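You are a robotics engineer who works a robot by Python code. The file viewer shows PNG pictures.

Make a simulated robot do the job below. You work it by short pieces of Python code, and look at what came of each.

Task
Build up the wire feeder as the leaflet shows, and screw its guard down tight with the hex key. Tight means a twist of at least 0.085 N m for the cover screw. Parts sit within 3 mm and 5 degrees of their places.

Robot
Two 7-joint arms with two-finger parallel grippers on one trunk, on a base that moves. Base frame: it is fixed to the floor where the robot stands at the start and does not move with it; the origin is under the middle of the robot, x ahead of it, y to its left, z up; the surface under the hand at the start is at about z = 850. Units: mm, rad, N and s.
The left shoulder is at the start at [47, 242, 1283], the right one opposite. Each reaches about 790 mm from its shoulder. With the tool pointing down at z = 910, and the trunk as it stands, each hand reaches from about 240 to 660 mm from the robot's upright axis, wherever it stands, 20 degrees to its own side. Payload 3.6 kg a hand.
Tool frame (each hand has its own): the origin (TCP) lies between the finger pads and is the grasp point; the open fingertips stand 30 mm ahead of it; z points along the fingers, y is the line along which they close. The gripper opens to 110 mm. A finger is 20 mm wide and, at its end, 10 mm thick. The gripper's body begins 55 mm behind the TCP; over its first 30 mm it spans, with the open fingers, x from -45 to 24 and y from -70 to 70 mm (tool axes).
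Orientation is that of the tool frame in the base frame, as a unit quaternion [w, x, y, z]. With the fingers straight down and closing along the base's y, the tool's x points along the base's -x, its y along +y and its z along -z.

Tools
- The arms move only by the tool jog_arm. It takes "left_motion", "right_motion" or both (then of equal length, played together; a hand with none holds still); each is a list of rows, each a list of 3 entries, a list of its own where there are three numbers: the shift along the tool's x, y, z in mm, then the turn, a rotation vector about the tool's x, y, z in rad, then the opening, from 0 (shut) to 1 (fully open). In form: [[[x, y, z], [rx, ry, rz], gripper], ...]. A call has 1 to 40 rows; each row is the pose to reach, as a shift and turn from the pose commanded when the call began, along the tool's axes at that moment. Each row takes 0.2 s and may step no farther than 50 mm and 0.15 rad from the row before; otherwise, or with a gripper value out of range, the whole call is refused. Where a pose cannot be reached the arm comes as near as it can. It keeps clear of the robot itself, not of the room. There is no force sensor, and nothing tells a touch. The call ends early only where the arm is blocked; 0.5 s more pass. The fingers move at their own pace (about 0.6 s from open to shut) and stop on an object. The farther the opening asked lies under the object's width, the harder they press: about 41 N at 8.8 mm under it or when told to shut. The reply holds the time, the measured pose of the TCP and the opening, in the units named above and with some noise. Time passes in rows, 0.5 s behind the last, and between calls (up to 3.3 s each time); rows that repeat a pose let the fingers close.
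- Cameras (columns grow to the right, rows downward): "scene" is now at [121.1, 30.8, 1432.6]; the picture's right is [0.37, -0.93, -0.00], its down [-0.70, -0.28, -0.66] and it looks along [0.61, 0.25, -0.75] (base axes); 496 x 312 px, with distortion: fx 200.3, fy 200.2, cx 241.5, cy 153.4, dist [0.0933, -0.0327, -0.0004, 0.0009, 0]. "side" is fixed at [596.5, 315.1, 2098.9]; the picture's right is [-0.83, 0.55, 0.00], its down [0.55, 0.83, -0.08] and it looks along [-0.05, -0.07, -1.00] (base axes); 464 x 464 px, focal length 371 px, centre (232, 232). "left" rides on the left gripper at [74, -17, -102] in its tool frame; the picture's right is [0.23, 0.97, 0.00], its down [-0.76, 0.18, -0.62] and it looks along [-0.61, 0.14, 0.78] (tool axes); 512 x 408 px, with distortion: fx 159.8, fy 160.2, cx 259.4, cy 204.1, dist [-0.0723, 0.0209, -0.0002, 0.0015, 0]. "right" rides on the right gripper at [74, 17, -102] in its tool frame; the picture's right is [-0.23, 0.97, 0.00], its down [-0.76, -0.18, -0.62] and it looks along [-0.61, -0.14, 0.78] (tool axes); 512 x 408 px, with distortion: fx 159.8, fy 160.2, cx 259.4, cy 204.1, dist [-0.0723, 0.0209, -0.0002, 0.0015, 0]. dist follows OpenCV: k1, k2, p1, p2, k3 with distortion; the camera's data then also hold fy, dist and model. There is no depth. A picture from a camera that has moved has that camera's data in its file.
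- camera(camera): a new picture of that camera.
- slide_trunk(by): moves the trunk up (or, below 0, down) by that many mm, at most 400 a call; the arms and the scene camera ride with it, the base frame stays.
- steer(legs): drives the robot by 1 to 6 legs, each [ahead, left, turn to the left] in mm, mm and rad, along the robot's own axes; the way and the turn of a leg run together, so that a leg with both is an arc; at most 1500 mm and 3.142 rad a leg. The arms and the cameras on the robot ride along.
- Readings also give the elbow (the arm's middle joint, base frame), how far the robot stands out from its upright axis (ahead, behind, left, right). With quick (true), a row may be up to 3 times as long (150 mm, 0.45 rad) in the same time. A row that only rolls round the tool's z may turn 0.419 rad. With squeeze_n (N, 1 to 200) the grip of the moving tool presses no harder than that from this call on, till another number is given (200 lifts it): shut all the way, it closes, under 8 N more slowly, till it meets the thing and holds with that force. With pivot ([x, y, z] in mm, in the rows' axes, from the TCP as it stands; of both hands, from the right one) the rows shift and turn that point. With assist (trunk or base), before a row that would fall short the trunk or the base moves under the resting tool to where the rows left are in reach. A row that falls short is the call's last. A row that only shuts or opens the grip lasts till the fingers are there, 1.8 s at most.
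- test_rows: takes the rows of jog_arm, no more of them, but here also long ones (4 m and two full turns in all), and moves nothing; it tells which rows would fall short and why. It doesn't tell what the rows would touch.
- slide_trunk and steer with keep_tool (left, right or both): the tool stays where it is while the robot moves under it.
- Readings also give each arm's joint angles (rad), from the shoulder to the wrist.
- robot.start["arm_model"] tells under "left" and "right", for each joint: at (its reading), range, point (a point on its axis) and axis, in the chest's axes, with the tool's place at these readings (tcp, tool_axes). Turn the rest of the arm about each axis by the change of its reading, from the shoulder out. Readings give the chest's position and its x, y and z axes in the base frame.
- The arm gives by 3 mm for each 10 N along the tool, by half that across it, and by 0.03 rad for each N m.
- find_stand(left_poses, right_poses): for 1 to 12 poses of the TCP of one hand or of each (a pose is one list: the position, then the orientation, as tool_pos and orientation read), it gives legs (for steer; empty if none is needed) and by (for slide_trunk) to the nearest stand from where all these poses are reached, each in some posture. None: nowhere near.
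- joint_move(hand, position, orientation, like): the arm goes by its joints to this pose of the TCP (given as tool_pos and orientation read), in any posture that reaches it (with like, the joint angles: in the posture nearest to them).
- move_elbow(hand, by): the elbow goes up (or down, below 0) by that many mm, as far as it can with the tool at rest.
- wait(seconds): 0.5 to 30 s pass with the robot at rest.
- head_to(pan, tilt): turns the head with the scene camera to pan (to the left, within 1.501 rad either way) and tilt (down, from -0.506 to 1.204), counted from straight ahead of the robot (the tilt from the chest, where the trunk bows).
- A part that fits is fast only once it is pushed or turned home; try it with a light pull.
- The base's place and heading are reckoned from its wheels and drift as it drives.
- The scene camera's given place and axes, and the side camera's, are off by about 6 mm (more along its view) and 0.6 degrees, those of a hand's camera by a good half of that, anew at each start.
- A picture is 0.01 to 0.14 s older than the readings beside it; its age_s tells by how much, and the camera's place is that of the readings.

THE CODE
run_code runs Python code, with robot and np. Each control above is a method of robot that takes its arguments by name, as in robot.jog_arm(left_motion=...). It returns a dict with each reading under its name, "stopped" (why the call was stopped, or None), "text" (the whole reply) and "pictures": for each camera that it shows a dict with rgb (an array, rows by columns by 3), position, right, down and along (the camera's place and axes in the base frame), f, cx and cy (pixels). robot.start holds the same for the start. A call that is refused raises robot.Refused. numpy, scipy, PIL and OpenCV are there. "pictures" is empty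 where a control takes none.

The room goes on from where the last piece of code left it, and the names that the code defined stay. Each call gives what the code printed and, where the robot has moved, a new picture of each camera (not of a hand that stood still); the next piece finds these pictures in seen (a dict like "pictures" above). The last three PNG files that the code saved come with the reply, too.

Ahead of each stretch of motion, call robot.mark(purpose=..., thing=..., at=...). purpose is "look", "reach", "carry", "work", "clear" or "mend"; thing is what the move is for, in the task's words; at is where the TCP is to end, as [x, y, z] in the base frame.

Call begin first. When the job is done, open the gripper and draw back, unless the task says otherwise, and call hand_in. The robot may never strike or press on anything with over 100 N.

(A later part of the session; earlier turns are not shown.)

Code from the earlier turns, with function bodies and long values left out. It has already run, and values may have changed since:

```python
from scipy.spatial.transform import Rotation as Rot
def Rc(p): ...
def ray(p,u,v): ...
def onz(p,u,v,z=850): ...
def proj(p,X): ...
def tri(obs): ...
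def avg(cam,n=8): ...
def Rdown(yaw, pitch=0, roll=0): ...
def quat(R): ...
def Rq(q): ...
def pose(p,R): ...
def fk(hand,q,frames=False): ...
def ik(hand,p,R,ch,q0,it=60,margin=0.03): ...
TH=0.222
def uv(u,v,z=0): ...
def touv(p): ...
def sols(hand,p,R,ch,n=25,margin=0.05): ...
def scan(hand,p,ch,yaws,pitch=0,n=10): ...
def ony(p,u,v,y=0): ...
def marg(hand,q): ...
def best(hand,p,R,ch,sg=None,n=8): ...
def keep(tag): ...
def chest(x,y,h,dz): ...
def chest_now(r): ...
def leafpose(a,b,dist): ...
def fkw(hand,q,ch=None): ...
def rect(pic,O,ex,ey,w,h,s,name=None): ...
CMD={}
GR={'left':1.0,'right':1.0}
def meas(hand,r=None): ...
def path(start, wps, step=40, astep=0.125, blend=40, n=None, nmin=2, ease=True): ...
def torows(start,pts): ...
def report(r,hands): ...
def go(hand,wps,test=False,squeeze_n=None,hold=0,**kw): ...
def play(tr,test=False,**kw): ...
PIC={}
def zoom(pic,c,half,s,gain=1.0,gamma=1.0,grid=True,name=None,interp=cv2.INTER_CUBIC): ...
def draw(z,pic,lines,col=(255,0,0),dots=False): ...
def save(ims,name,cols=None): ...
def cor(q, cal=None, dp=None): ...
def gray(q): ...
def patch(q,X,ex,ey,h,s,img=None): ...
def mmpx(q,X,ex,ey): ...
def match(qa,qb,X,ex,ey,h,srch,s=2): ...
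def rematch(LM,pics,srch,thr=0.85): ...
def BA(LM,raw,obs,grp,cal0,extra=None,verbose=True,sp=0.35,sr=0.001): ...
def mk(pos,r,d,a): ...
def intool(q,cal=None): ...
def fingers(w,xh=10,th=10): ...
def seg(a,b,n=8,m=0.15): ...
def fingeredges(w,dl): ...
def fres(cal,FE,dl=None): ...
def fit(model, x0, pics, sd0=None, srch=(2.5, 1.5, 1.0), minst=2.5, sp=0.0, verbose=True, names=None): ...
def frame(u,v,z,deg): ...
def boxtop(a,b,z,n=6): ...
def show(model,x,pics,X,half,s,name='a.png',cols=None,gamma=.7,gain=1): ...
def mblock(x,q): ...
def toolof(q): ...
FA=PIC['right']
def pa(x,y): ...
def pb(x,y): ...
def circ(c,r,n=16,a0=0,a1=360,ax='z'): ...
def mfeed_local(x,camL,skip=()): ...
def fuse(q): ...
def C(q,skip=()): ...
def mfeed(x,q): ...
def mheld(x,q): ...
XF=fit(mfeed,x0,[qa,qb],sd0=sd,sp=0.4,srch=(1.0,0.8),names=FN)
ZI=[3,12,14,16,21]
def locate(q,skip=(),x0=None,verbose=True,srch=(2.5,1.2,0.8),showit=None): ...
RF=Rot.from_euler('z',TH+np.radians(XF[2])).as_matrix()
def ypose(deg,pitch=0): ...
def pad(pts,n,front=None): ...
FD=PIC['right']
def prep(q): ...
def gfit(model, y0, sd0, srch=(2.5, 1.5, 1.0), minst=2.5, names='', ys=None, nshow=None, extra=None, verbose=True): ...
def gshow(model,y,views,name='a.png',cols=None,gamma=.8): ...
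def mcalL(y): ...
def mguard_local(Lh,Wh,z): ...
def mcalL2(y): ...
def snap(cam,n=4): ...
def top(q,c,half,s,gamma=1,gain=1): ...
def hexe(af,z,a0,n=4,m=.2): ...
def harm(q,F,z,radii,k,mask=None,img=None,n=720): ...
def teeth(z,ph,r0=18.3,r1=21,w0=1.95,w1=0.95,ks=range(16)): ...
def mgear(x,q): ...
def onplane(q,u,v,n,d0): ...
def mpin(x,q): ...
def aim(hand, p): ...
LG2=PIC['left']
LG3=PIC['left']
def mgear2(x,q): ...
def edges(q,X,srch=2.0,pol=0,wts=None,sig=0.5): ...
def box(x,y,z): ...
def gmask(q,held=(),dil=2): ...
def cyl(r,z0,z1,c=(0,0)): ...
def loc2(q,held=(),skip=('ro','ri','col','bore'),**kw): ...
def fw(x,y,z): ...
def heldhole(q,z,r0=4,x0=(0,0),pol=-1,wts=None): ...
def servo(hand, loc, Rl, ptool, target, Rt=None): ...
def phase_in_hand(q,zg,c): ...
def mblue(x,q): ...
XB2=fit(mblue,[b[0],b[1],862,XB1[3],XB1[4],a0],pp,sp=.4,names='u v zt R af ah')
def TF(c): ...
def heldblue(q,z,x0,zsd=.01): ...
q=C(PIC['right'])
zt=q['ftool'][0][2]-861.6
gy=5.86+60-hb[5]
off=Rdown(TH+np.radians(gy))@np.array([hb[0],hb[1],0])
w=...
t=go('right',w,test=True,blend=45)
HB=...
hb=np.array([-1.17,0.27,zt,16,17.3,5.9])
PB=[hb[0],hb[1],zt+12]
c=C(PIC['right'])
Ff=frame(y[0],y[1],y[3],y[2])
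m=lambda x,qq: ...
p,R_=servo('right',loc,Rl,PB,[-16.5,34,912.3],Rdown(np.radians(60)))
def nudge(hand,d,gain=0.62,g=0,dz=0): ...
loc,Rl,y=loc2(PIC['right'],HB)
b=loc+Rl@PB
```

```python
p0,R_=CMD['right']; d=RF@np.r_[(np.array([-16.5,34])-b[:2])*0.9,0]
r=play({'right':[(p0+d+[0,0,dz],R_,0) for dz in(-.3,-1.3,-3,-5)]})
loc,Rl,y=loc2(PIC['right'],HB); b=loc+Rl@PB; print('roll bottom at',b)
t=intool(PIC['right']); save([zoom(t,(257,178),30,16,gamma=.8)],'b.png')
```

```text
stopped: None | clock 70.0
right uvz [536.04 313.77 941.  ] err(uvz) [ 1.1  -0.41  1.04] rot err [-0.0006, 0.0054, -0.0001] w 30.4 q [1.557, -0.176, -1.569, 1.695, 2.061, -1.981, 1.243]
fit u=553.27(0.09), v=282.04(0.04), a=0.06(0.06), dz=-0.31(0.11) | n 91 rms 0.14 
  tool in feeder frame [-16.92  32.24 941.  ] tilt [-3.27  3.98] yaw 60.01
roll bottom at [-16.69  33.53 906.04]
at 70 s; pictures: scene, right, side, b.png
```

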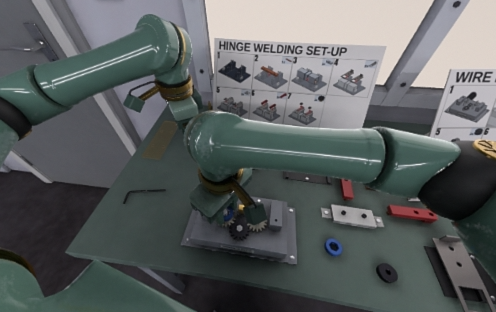

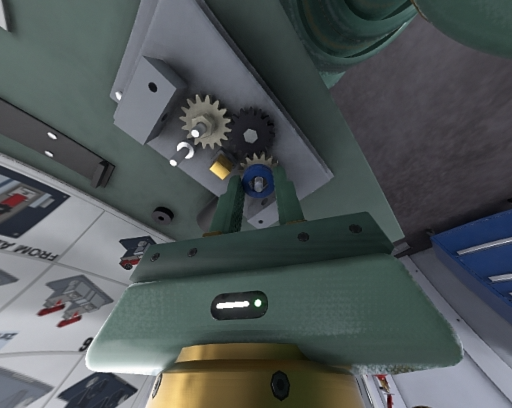

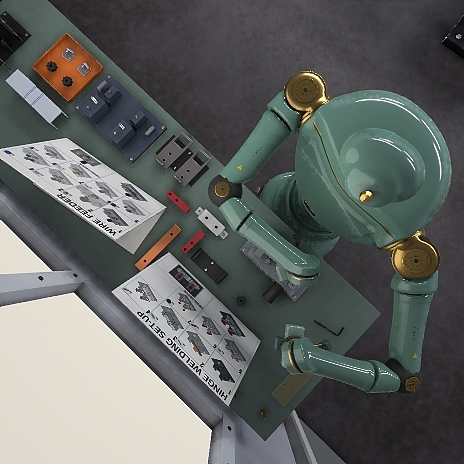

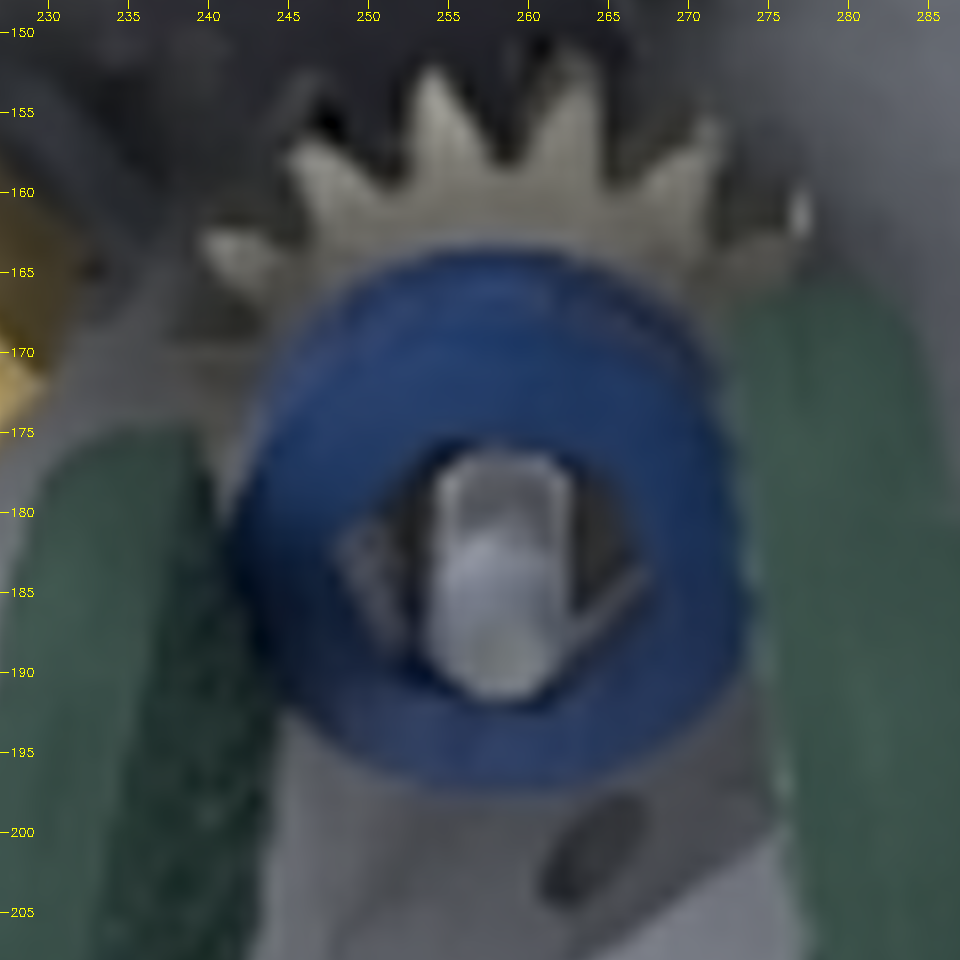

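```python
p0,R_=CMD['right']
r=play({'right':[(p0+RF@[0,.2,dz],R_,0) for dz in(-3,-6.5,-8.8)]})
loc,Rl,y=loc2(PIC['right'],HB); b=loc+Rl@PB; print('roll bottom at',b)
t=intool(PIC['right']); save([zoom(t,(257,178),30,16,gamma=.8)],'b.png')
if b[2]<899:
    p0,R_=CMD['right']
    robot.mark(purpose="clear",thing="first blue drive roll",at=(p0+[0,0,45]).tolist())
    a=[(p0+[0,0,.7],R_,0.335)]
    r=play({'right':a+path(a[-1],[(p0+[0,0,44],R_,0.335)],step=22)}); FE3=PIC['right']
    robot.mark(purpose="reach",thing="second blue drive roll",at=uv(524.4,81.6,884).tolist())
    r=go('right',[(uv(528,110,985),ypose(50),0.41),(uv(524.4,81.6,918),ypose(48.7),0.41)],blend=40)
    q=C(PIC['right']); q['mask']=gmask(PIC['right'],dil=1); XB=fit(mblue,np.r_[XB2[:2],861.6,15.8,17.25,XB2[5]],[q],sd0=[5,5,.01,.2,.3,3],names='u v zt R af ah'); print(touv(q['ftool'][0]))
    c=C(FE3); save([zoom(c,proj(c,fw(-16,0,905))[0],(60,50),10,gamma=.8)],'a.png')
```

```text
stopped: None | clock 70.9
right uvz [533.74 314.5  932.8 ] err(uvz) [-1.2   0.11  1.64] rot err [0.0002, 0.001, -0.0001] w 30.3 q [1.525, -0.173, -1.571, 1.7, 2.028, -1.988, 1.246]
fit u=552.14(0.14), v=282.37(0.05), a=0.11(0.11), dz=0.04(0.13) | n 68 rms 0.15 
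  tool in feeder frame [-17.85  32.38 932.11] tilt [1.3 5.7] yaw 60.02
roll bottom at [-17.45  33.72 897.16]
stopped: None | clock 72.5
right uvz [534.64 314.81 975.5 ] err(uvz) [-0.31  0.43  0.34] rot err [0.0042, -0.001, -0.0018] w 37.5 q [1.642, -0.178, -1.525, 1.71, 2.155, -2.005, 1.272]
stopped: None | clock 74.9
right uvz [525.36  80.71 919.5 ] err(uvz) [ 0.96 -0.89  1.5 ] rot err [0.0017, 0.001, 0.003] w 44.9 q [1.449, 0.6, -1.51, 2.222, 1.984, -1.995, 1.185]
fit u=525.11(0.07), v=81.38(0.07), zt=861.60(0.01), R=15.76(0.07), af=17.16(0.12), ah=17.84(1.73) | n 58 rms 0.15 
[524.56  80.56 919.06]
at 75 s; pictures: scene, right, side, b.png, a.png
```

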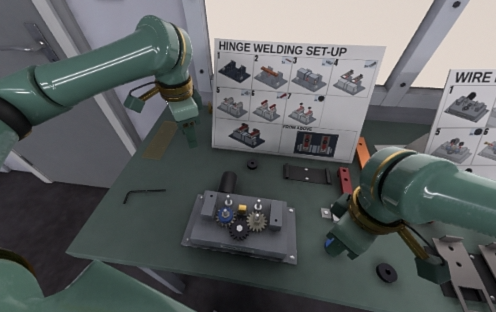

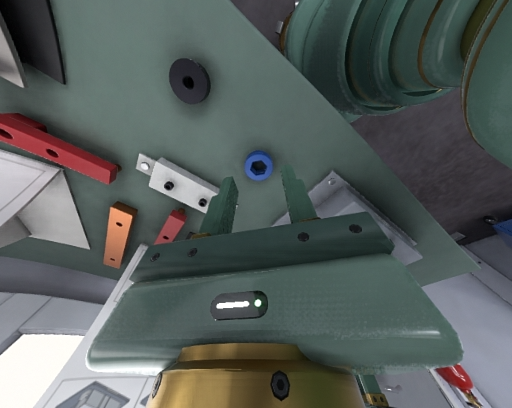

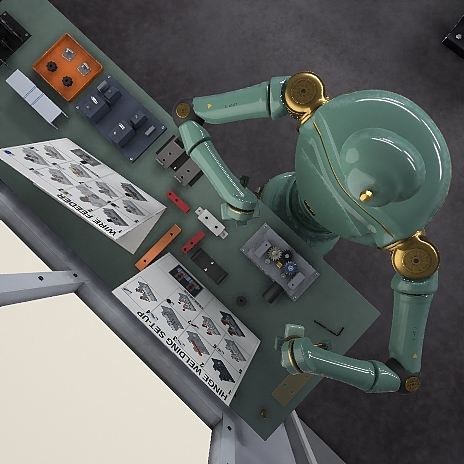

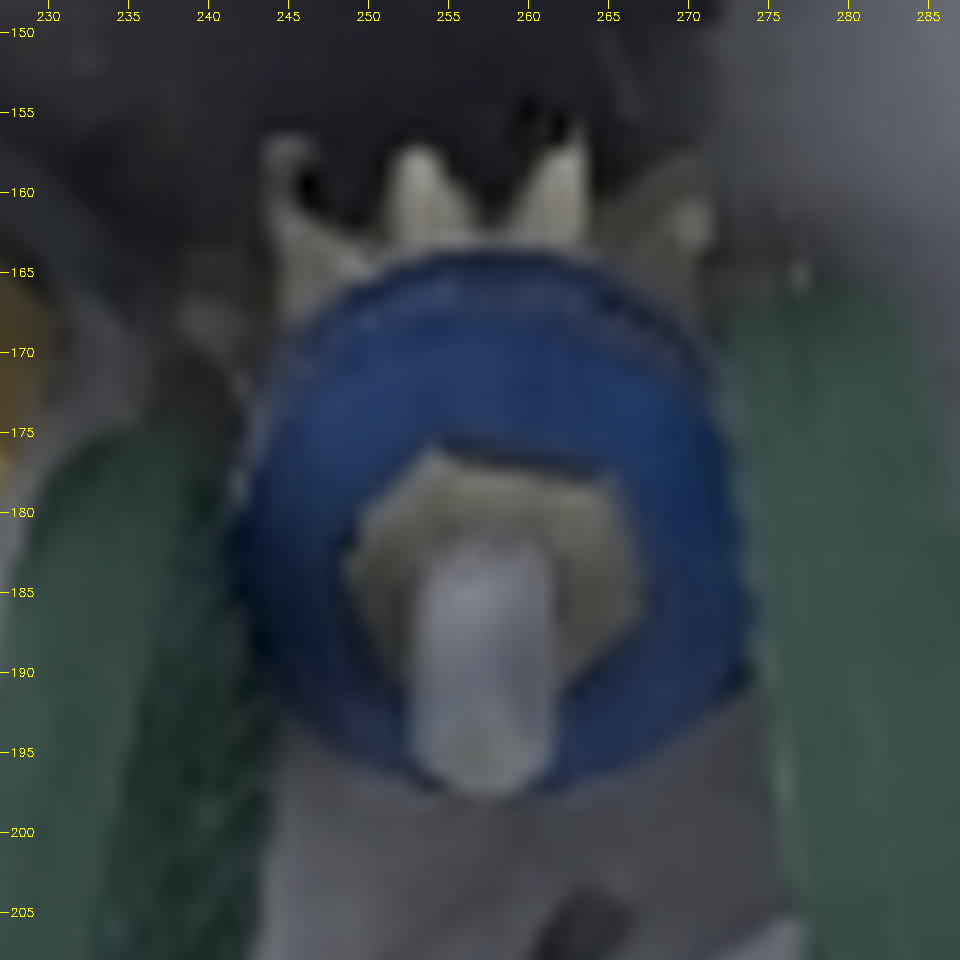

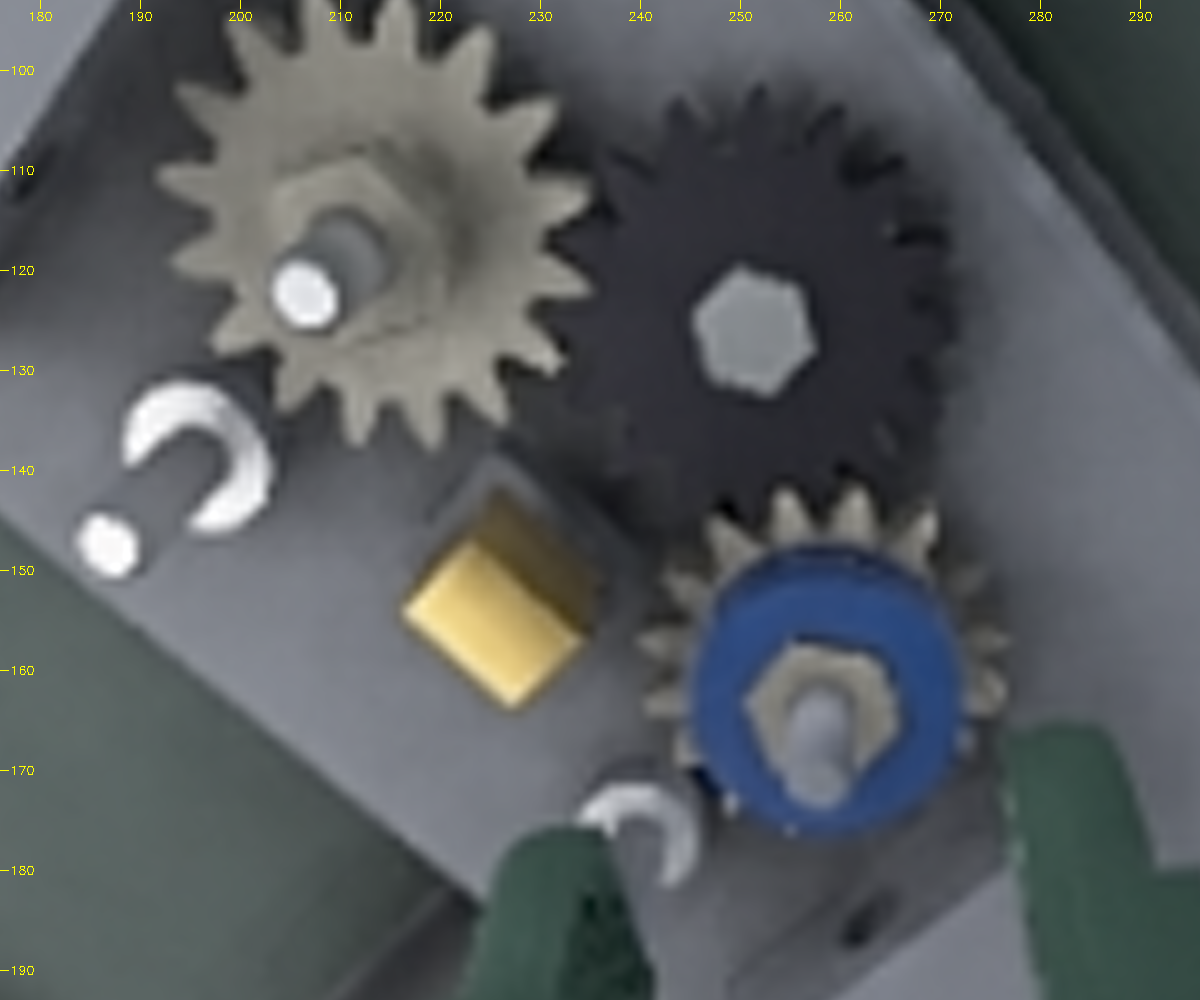

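```python
BL2=PIC['right']
R_=ypose(47.5); p=aim('right',uv(525.0,81.4,883.7))
r=play({'right':path((*CMD['right'],GR['right']),[(p,R_,0.39)],step=14)+[(p,R_,0)]},squeeze_n=35)
BL3=PIC['right']; q=C(BL3); zt=q['ftool'][0][2]-861.6; print(zt)
hb=heldblue(BL3,zt,(0,0,19-47.5+60)); 
XBj=fit(mblue,np.r_[XB2[:2],861.6,15.8,17.25,19],[dict(C(BL2),mask=gmask(BL2,dil=1)),C(FA),C(FD)],sp=.5,names='u v zt R af ah')
```

```text
stopped: None | clock 77.1
right uvz [526.    81.69 882.4 ] err(uvz) [ 1.16 -0.75 -0.24] rot err [-0.0003, 0.0045, 0.0007] w 30.6 q [1.36, 0.586, -1.536, 2.173, 1.862, -1.957, 1.157]
21.232317614592716
fit x=1.40(0.07), y=0.31(0.07), z=21.23(0.01), R=15.98(0.09), af=17.25(0.11), ah=29.06(1.57) | n 58 rms 0.17 
fit u=524.81(0.42), v=81.23(0.37), zt=862.22(0.80), R=15.77(0.07), af=17.01(0.11), ah=17.43(1.24) | n 174 rms 0.13 [ 0.08  0.03 -0.12  0.38 -0.02  0.31 -0.6  -0.01 -0.15]
at 77 s; pictures: scene, right, side, b.png
```

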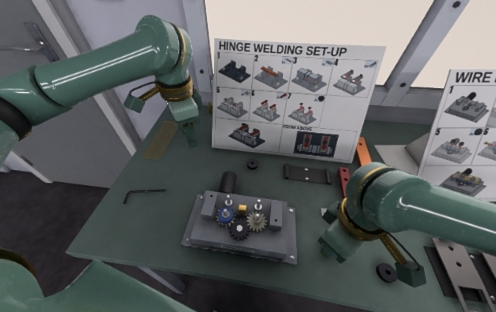

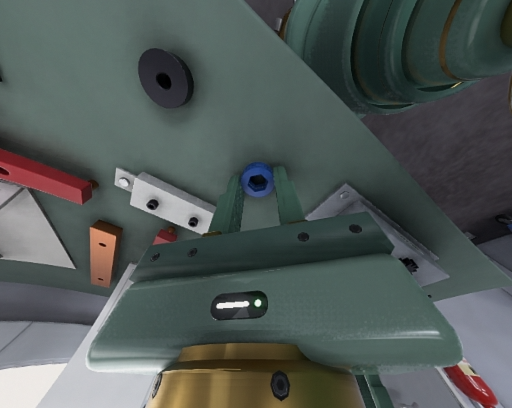

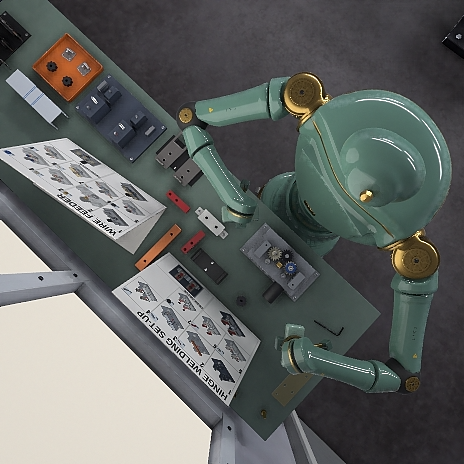

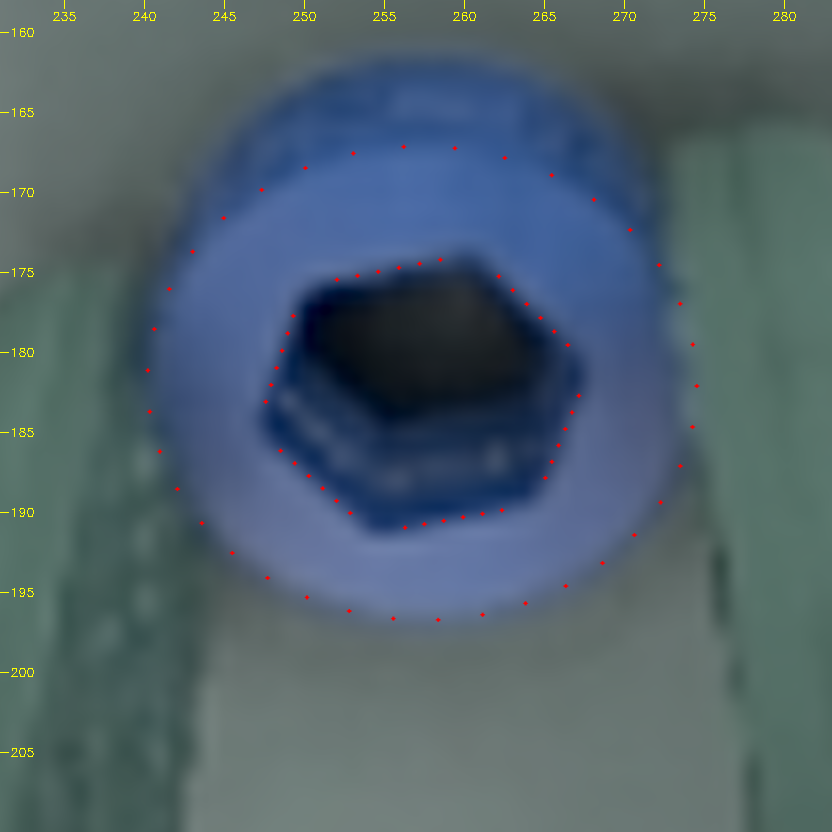

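```python
gy=62.4; PB=[hb[0],hb[1],zt+12]; HB=[cyl(16,zt,zt+12,hb[:2])]
robot.mark(purpose="carry",thing="second blue drive roll",at=fw(-16.5,-34,931).tolist())
R_=ypose(gy+XF[2]); T=fw(-16.5,-34,0)-R_@np.array([hb[0],hb[1],0])
r=go('right',[(uv(526,90,978),ypose(50),0),(T+[0,0,984],R_,0),(T+[0,0,945],R_,0)],blend=30,step=32)
loc,Rl,y=loc2(PIC['right'],HB,showit='a.png',srch=(3,1.5,1)); b=loc+Rl@PB; print('roll bottom at',b)
```

```text
stopped: None | clock 79.8
right uvz [539.38 247.72 944.6 ] err(uvz) [ 1.8  -1.67 -0.4 ] rot err [0.0004, 0.0028, -0.002] w 30.6 q [1.55, 0.031, -1.538, 1.885, 2.087, -2.03, 1.204]
fit u=553.12(0.40), v=282.18(0.09), a=-0.06(0.29), dz=-0.67(0.38) | n 44 rms 0.13 
  tool in feeder frame [-14.16 -34.1  945.14] tilt [-2.56  0.98] yaw 62.52
roll bottom at [-15.16 -35.17 911.91]
at 80 s; pictures: scene, right, side, a.png
```

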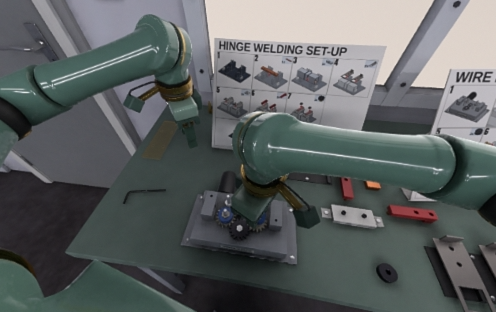

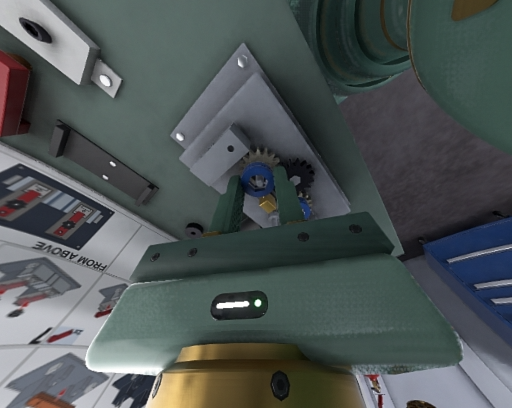

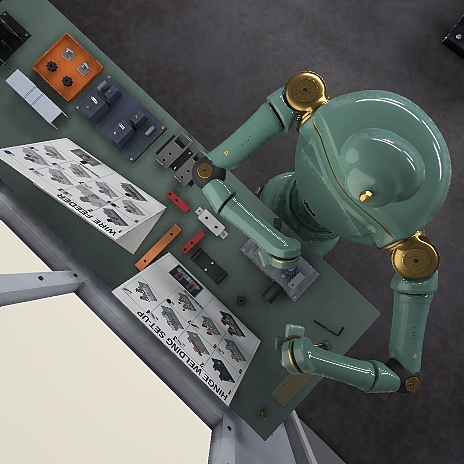

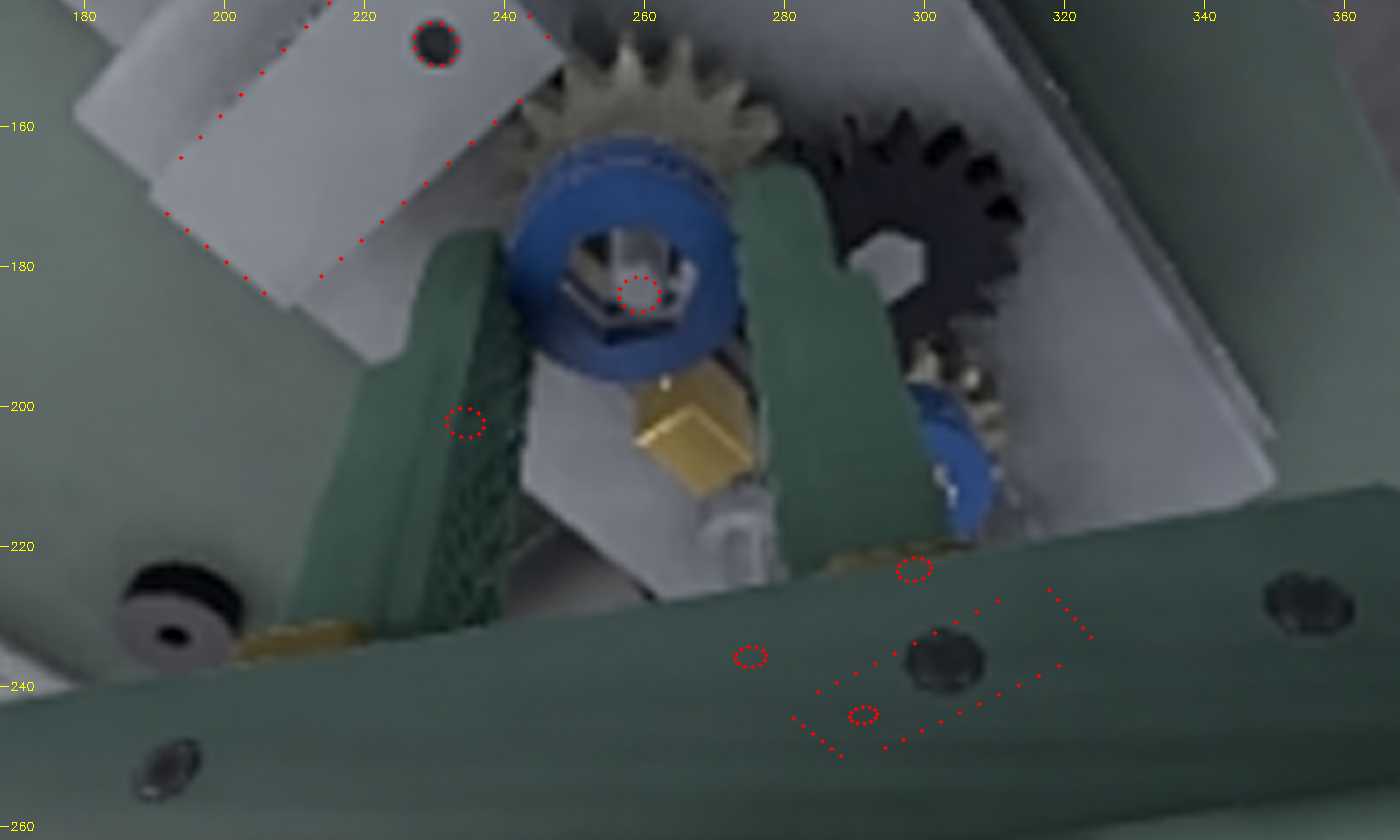

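```python
def locate(q,skip=(),x0=None,verbose=True,srch=(2.5,1.2,0.8),showit=None,more=None):
    c=C(q,skip)
    def m(y,qq):
        x=XF.copy(); x[:3]=y[:3]; x[ZI]+=y[3]; out=mfeed(x,qq)
        if more: F=frame(y[0],y[1],y[3],y[2]); out+=[(F(e[0]),)+tuple(e[1:]) for e in more]
        return out
    y=fit(m,[552.7,282.1 if q['cam']=='right' else 280.5,0.11,-0.3] if x0 is None else x0,[c],sd0=[2,2,.1,.8],srch=srch,verbose=verbose,names='u v a dz')
    p,R=c['ftool']; Rz=Rot.from_euler('z',TH+np.radians(y[2])).as_matrix()
    loc=Rz.T@(p-uv(y[0],y[1],y[3])); Rl=Rz.T@R
    if verbose: print('  tool in feeder frame',loc,'tilt',Rl[:2,2]*1000,'yaw',round(np.degrees(np.arctan2(-Rl[1,0],-Rl[0,0])),2))
    if showit: show(m,y,[c],uv(XF[0],XF[1],905),(100,60),7,name=showit,gamma=.8)
    return loc,Rl,y
loc,Rl,y=loc2(PIC['right'],HB); b=loc+Rl@PB; print(b)
T2=np.array([-16.5,-34])
r=nudge('right',T2-b[:2],gain=.8,dz=-0.6)
loc,Rl,y=loc2(PIC['right'],HB); b=loc+Rl@PB; print('roll bottom at',b)
if np.linalg.norm(T2-b[:2])<1.1:
    p0,R_=CMD['right']; d=RF@np.r_[(T2-b[:2])*0.9,0]
    r=play({'right':[(p0+d+[0,0,dz],R_,0) for dz in(-.3,-1.3,-3,-5)]})
    loc,Rl,y=loc2(PIC['right'],HB); b=loc+Rl@PB; print('roll bottom at',b)
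t=intool(PIC['right']); save([zoom(t,(257,178),30,16,gamma=.8)],'b.png')
```

```text
fit u=552.90(0.20), v=282.19(0.08), a=0.09(0.10), dz=-0.61(0.35) | n 44 rms 0.14 
  tool in feeder frame [-14.03 -34.07 945.08] tilt [-2.56  0.98] yaw 62.37
[-15.04 -35.14 911.85]
  nudge [-1.17  0.91 -0.6 ]
stopped: None | clock 80.3
right uvz [537.72 248.09 944.1 ] err(uvz) [ 1.32 -2.21 -0.3 ] rot err [0.0004, 0.0028, -0.002] w 30.6 q [1.55, 0.03, -1.539, 1.885, 2.086, -2.028, 1.206]
fit u=551.41(0.20), v=281.29(0.08), a=0.11(0.09), dz=-0.54(0.35) | n 40 rms 0.08 
  tool in feeder frame [-14.74 -33.29 944.5 ] tilt [-2.11 -0.34] yaw 62.37
roll bottom at [-15.73 -34.41 911.27]
stopped: None | clock 81.5
right uvz [535.71 250.08 938.9 ] err(uvz) [ 0.01 -0.58 -0.5 ] rot err [-0.0028, 0.0004, -0.002] w 30.6 q [1.539, 0.024, -1.55, 1.885, 2.068, -2.021, 1.208]
fit u=552.07(0.21), v=282.25(0.08), a=0.08(0.10), dz=0.18(0.34) | n 41 rms 0.17 
  tool in feeder frame [-16.35 -31.99 938.93] tilt [-1.97 -2.47] yaw 62.32
roll bottom at [-17.34 -33.17 905.71]
at 82 s; pictures: scene, right, side, b.png
```

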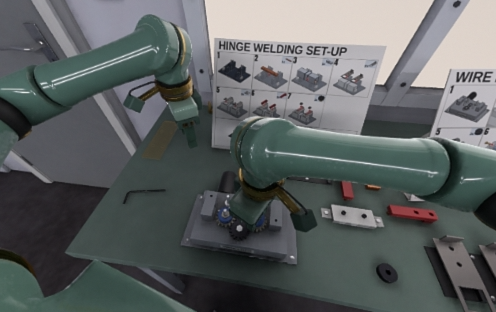

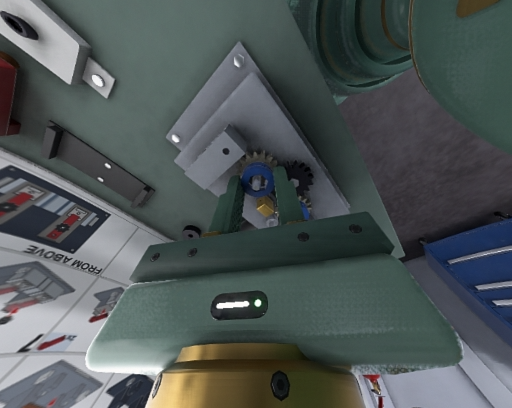

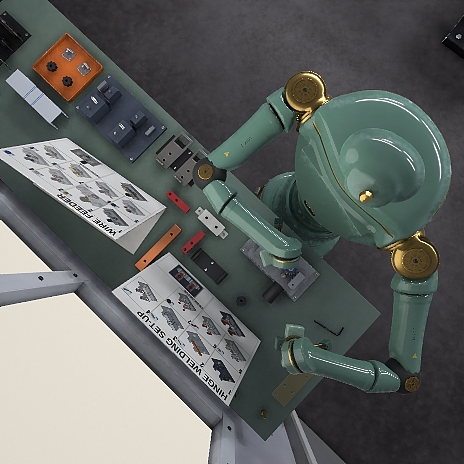

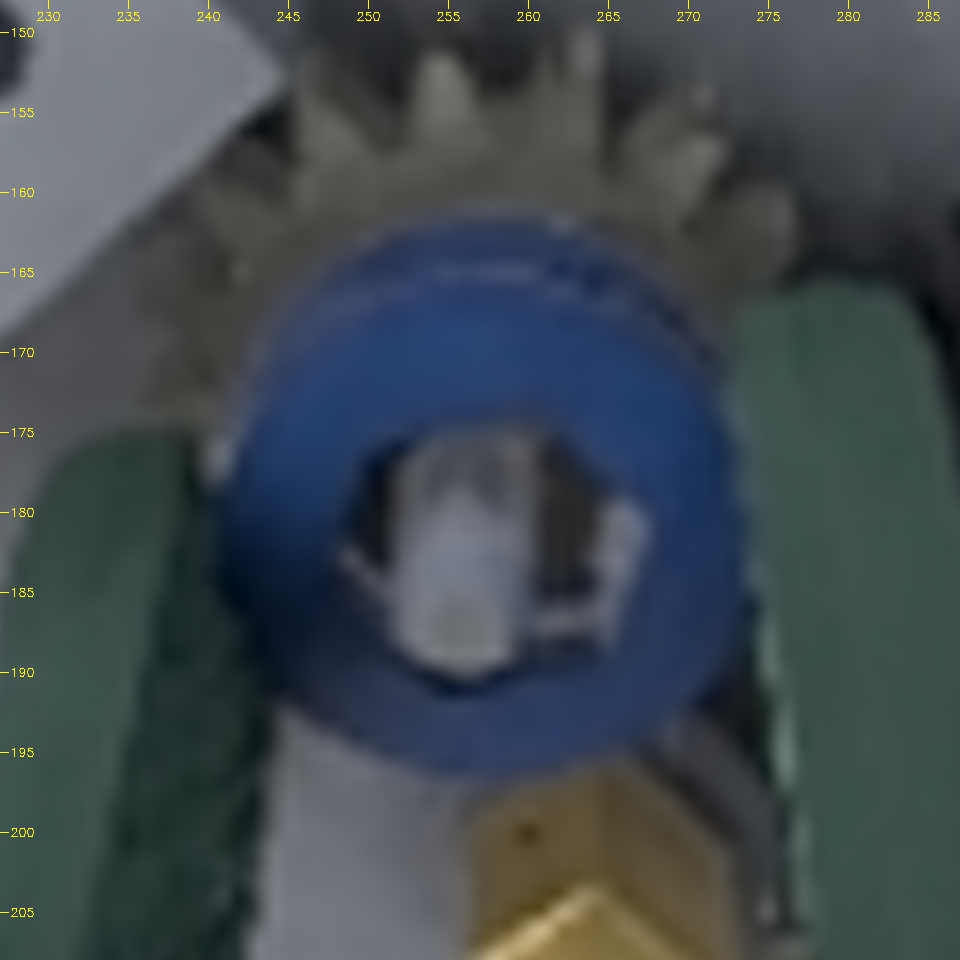

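```python
p0,R_=CMD['right']
r=play({'right':[(p0+RF@[.55,-.55,dz],R_,0) for dz in(-2.5,-6,-8.5)]})
loc,Rl,y=loc2(PIC['right'],HB); b=loc+Rl@PB; print('roll bottom at',b)
t=intool(PIC['right']); save([zoom(t,(257,178),30,16,gamma=.8)],'b.png')
def mblack(x,q):
    u,v,zt,R,rh=x; F=frame(u,v,0,0); cam=touv(q['position']); a=np.degrees(np.arctan2(cam[1]-v0K[1],cam[0]-v0K[0]))
    return [(F(circ([0,0,zt],R,16,a+100,a+260)),-1,(-.5,1,-.5)),(F(circ([0,0,zt],R,12,a-60,a+60)),1),(F(circ([0,0,zt],rh,14)),-1)]
v0K=touv(onz(C(BL2),188,82,862)); print(v0K)
pp=[C(BL2),C(BL3),C(FA),C(FD)]
XK1=fit(mblack,[v0K[0],v0K[1],862,16.3,4],pp,sp=.5,names='u v zt R rh')
show(mblack,XK1,pp,uv(v0K[0],v0K[1],858),32,9,cols=2,gamma=.55)
```

```text
stopped: None | clock 82.4
right uvz [536.48 250.32 931.4 ] err(uvz) [0.23 0.21 0.5 ] rot err [0.0, 0.0, -0.002] w 30.6 q [1.522, 0.026, -1.559, 1.881, 2.044, -2.016, 1.201]
fit u=552.45(0.21), v=281.94(0.08), a=0.10(0.09), dz=0.30(0.33) | n 40 rms 0.18 
  tool in feeder frame [-16.43 -32.16 931.5 ] tilt [-0.2 -0.7] yaw 62.34
roll bottom at [-17.36 -33.28 898.27]
[494.66 -12.71 862.  ]
fit u=494.90(0.31), v=-13.32(0.82), zt=861.56(1.05), R=15.75(0.12), rh=4.31(0.06) | n 159 rms 0.27 [ 0.01  0.35 -0.1   0.01 -0.83  0.23  0.28 -0.04  0.18 -0.32  0.2  -0.33]
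at 82 s; pictures: scene, right, side, b.png, a.png
```

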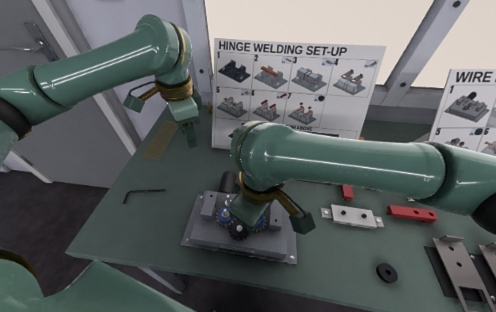

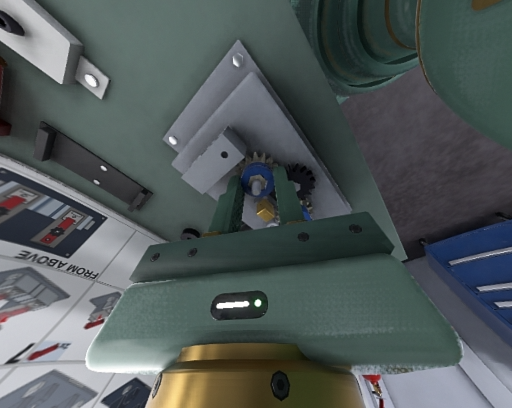

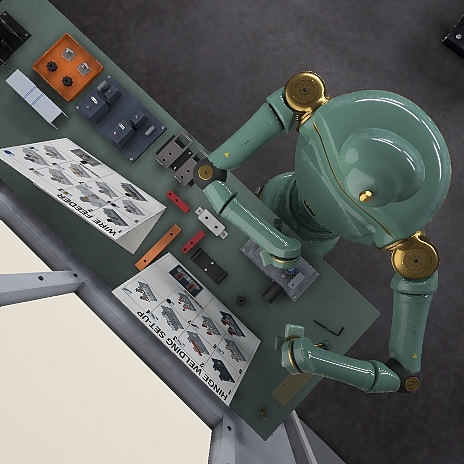

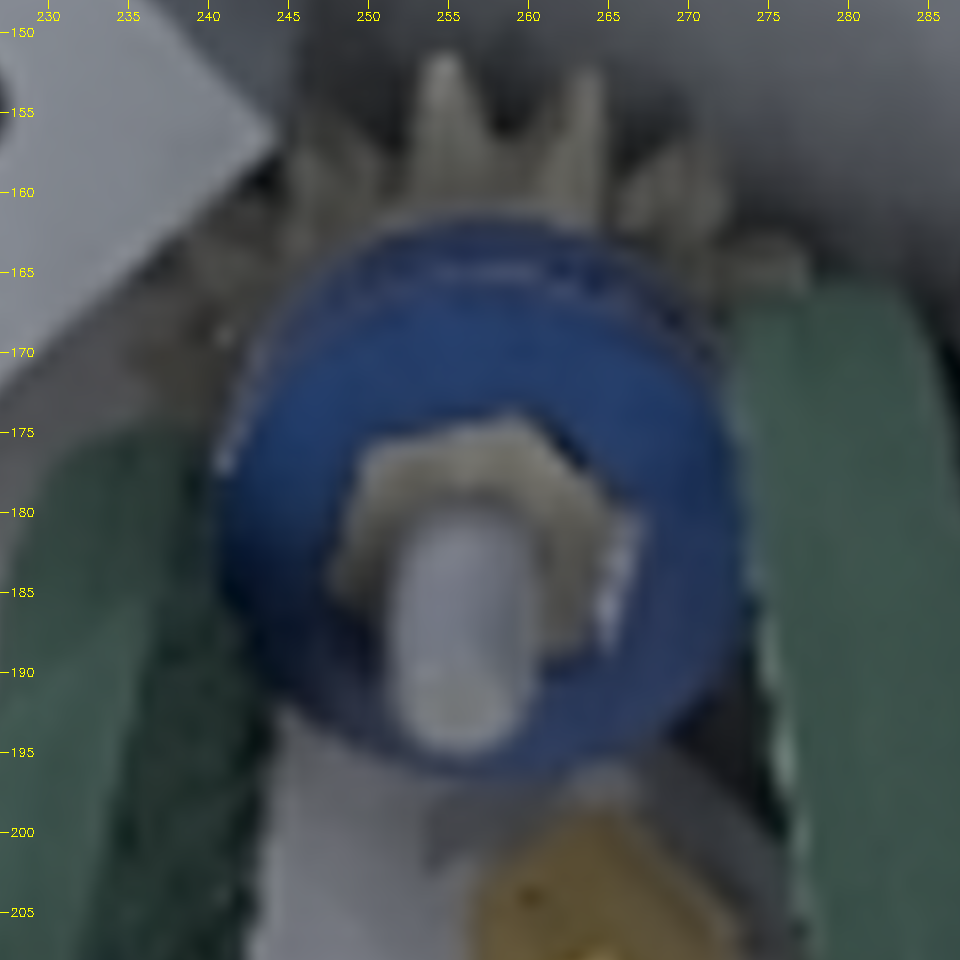

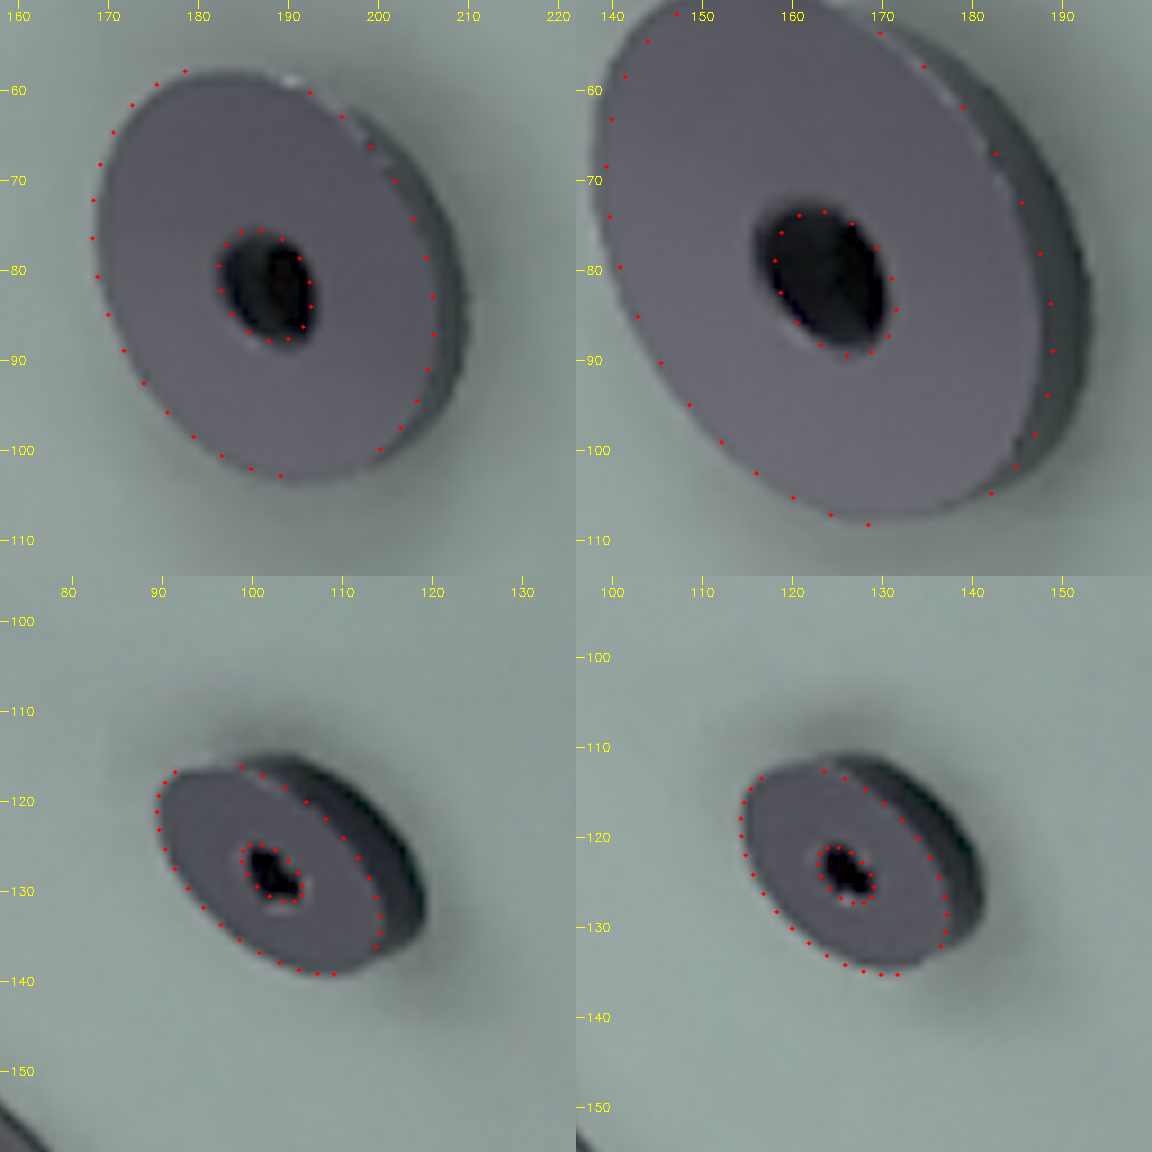

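```python
p0,R_=CMD['right']
robot.mark(purpose="clear",thing="second blue drive roll",at=(p0+[0,0,45]).tolist())
a=[(p0+[0,0,.7],R_,0.335)]
r=play({'right':a+path(a[-1],[(p0+[0,0,44],R_,0.335)],step=22)}); FE4=PIC['right']
K2=touv(onz(C(LG2),90.5,185,862)); print(K2,touv(onz(C(FA),312.5,208.5,862)))
v0K=K2; XK2=fit(mblack,[K2[0],K2[1],861.6,15.8,4.3],[C(LG2),C(LG3),C(FA),C(FE3)],sp=1,names='u v zt R rh')
robot.mark(purpose="reach",thing="black pressure rolls",at=uv(XK1[0],XK1[1],886).tolist())
pr=path((*CMD['right'],GR['right']),[(uv(505,40,985),ypose(55),0.41),(uv(XK1[0],XK1[1],915),ypose(50),0.41)],blend=50)
pl=path((*CMD['left'],GR['left']),[(uv(XK2[0]-5,XK2[1]+20,975),ypose(-25),0.41),(uv(XK2[0],XK2[1],915),ypose(-20),0.41)],n=len(pr),blend=30)
t=play({'right':pr,'left':pl},test=True)
if 'every row' in t['text']: r=play({'right':pr,'left':pl})
c=C(FE4); save([zoom(c,proj(c,fw(-16,0,905))[0],(60,50),10,gamma=.8)],'a.png')
```

```text
stopped: None | clock 84.1
right uvz [534.46 249.55 975.9 ] err(uvz) [-1.79 -0.57  1.  ] rot err [-0.0028, 0.0004, -0.002] w 36.9 q [1.625, 0.021, -1.508, 1.897, 2.178, -2.046, 1.239]
[720.33 279.58 862.  ] [718.38 275.57 862.  ]
fit u=722.00(0.74), v=277.28(0.67), zt=861.66(0.78), R=15.81(0.10), rh=4.00(0.08) | n 164 rms 0.14 [-0.51 -0.22 -0.31  0.56  0.15  0.11  0.24  0.19  0.35 -0.28 -0.11 -0.15]
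every row is in reach
stopped: None | clock 86.6
right uvz [493.78 -12.43 914.7 ] err(uvz) [-1.12  0.89 -0.3 ] rot err [0.0007, 0.0027, -0.0008] w 46.0 q [1.34, 0.949, -1.41, 2.349, 1.95, -1.974, 0.925]
left uvz [719.92 277.29 916.  ] err(uvz) [-2.08  0.01  1.  ] rot err [0.0001, 0.002, -0.001] w 46.1 q [1.346, 0.511, -1.26, 1.656, 1.976, -2.115, 1.674]
at 87 s; pictures: scene, right, left, side, a.png
```

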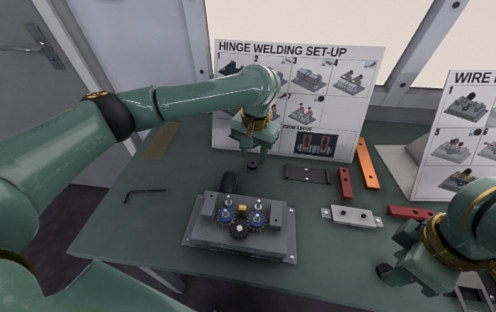

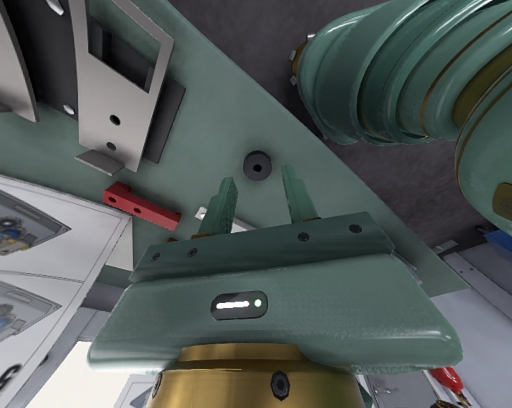

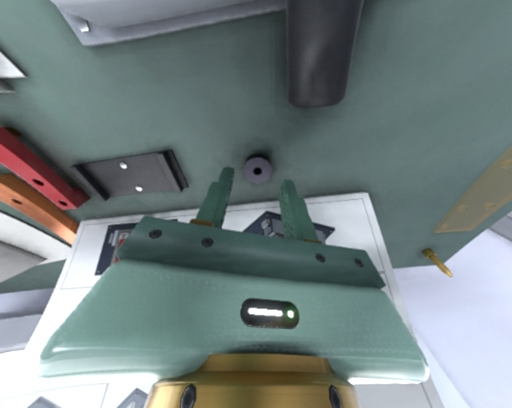

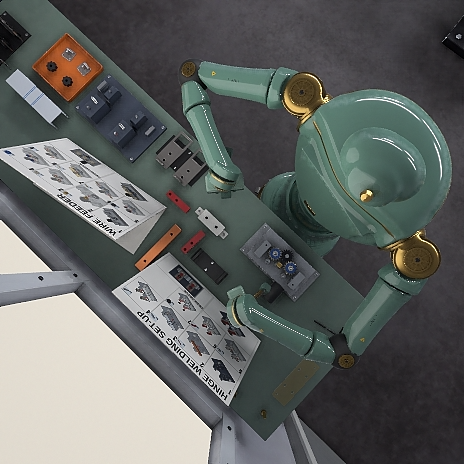

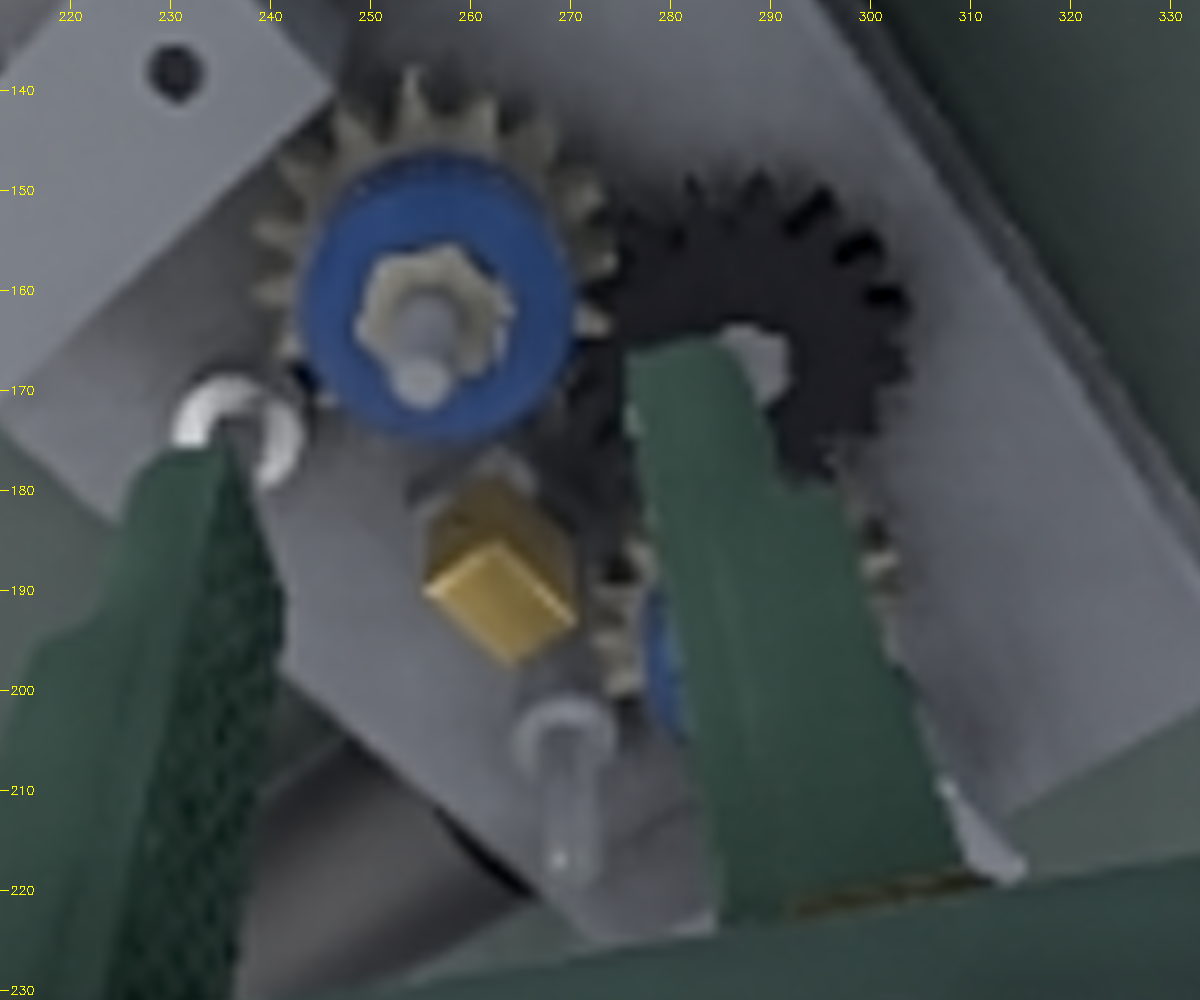

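```python
tr={}
for h,X,yaw in(('right',XK1,50),('left',XK2,-20)):
    q=C(PIC[h]); q['mask']=gmask(PIC[h],dil=1); v0K=X[:2]
    x=fit(mblack,[X[0],X[1],861.6,15.8,4.2],[q],sd0=[4,4,.01,.3,.3],names='u v zt R rh')
    p=aim(h,uv(x[0],x[1],885.3)); R_=ypose(yaw)
    tr[h]=path((*CMD[h],GR[h]),[(p,R_,0.39)],step=14,n=4)+[(p,R_,0)]
r=play(tr,squeeze_n=35)
HK={}
def heldblack(q,z,x0=(0,0),name='b.png'):
    t=intool(q); t['mask']=gmask(q,dil=1)
    def m(x,qq):
        F=TF(x[:2]); return [(F(circ([0,0,-x[2]],x[3],14,-50,50)),0),(F(circ([0,0,-x[2]],x[3],12,135,225)),1),(F(circ([0,0,-x[2]],x[4],18)),-1)]
    y=fit(m,[x0[0],x0[1],z,15.8,4.2],[t],sd0=[3,3,.01,.2,.3],names='x y z R rh')
    return y,draw(zoom(t,(257,180),24,14,gamma=.6),t,[c[0] for c in m(y,t)],dots=True)
zs=[]
for h in tr:
    zt=fuse(PIC[h])['ftool'][0][2]-861.6; HK[h],z=heldblack(PIC[h],zt); zs.append(z)
save(zs,'b.png')
```

```text
fit u=493.71(0.12), v=-13.51(0.11), zt=861.60(0.01), R=15.77(0.12), rh=4.49(0.11) | n 41 rms 0.19 
fit u=721.25(0.10), v=276.30(0.10), zt=861.60(0.01), R=15.72(0.10), rh=4.34(0.10) | n 42 rms 0.11 
stopped: None | clock 88.4
right uvz [494.49 -14.74 885.1 ] err(uvz) [-0.01 -0.28 -0.39] rot err [0.0013, 0.0055, 0.002] w 31.1 q [1.258, 0.946, -1.421, 2.318, 1.84, -1.927, 0.873]
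left uvz [722.03 277.53 885.6 ] err(uvz) [-0.6   0.76  1.16] rot err [0.0042, 0.0037, -0.001] w 30.8 q [1.271, 0.494, -1.239, 1.627, 1.885, -2.087, 1.628]
fit x=-0.67(0.08), y=0.49(0.12), z=23.39(0.01), R=16.01(0.09), rh=4.62(0.10) | n 43 rms 0.24 
fit x=-0.11(0.08), y=-0.10(0.09), z=23.95(0.01), R=15.77(0.09), rh=4.44(0.08) | n 44 rms 0.15
at 88 s; pictures: scene, right, left, side, b.png
```

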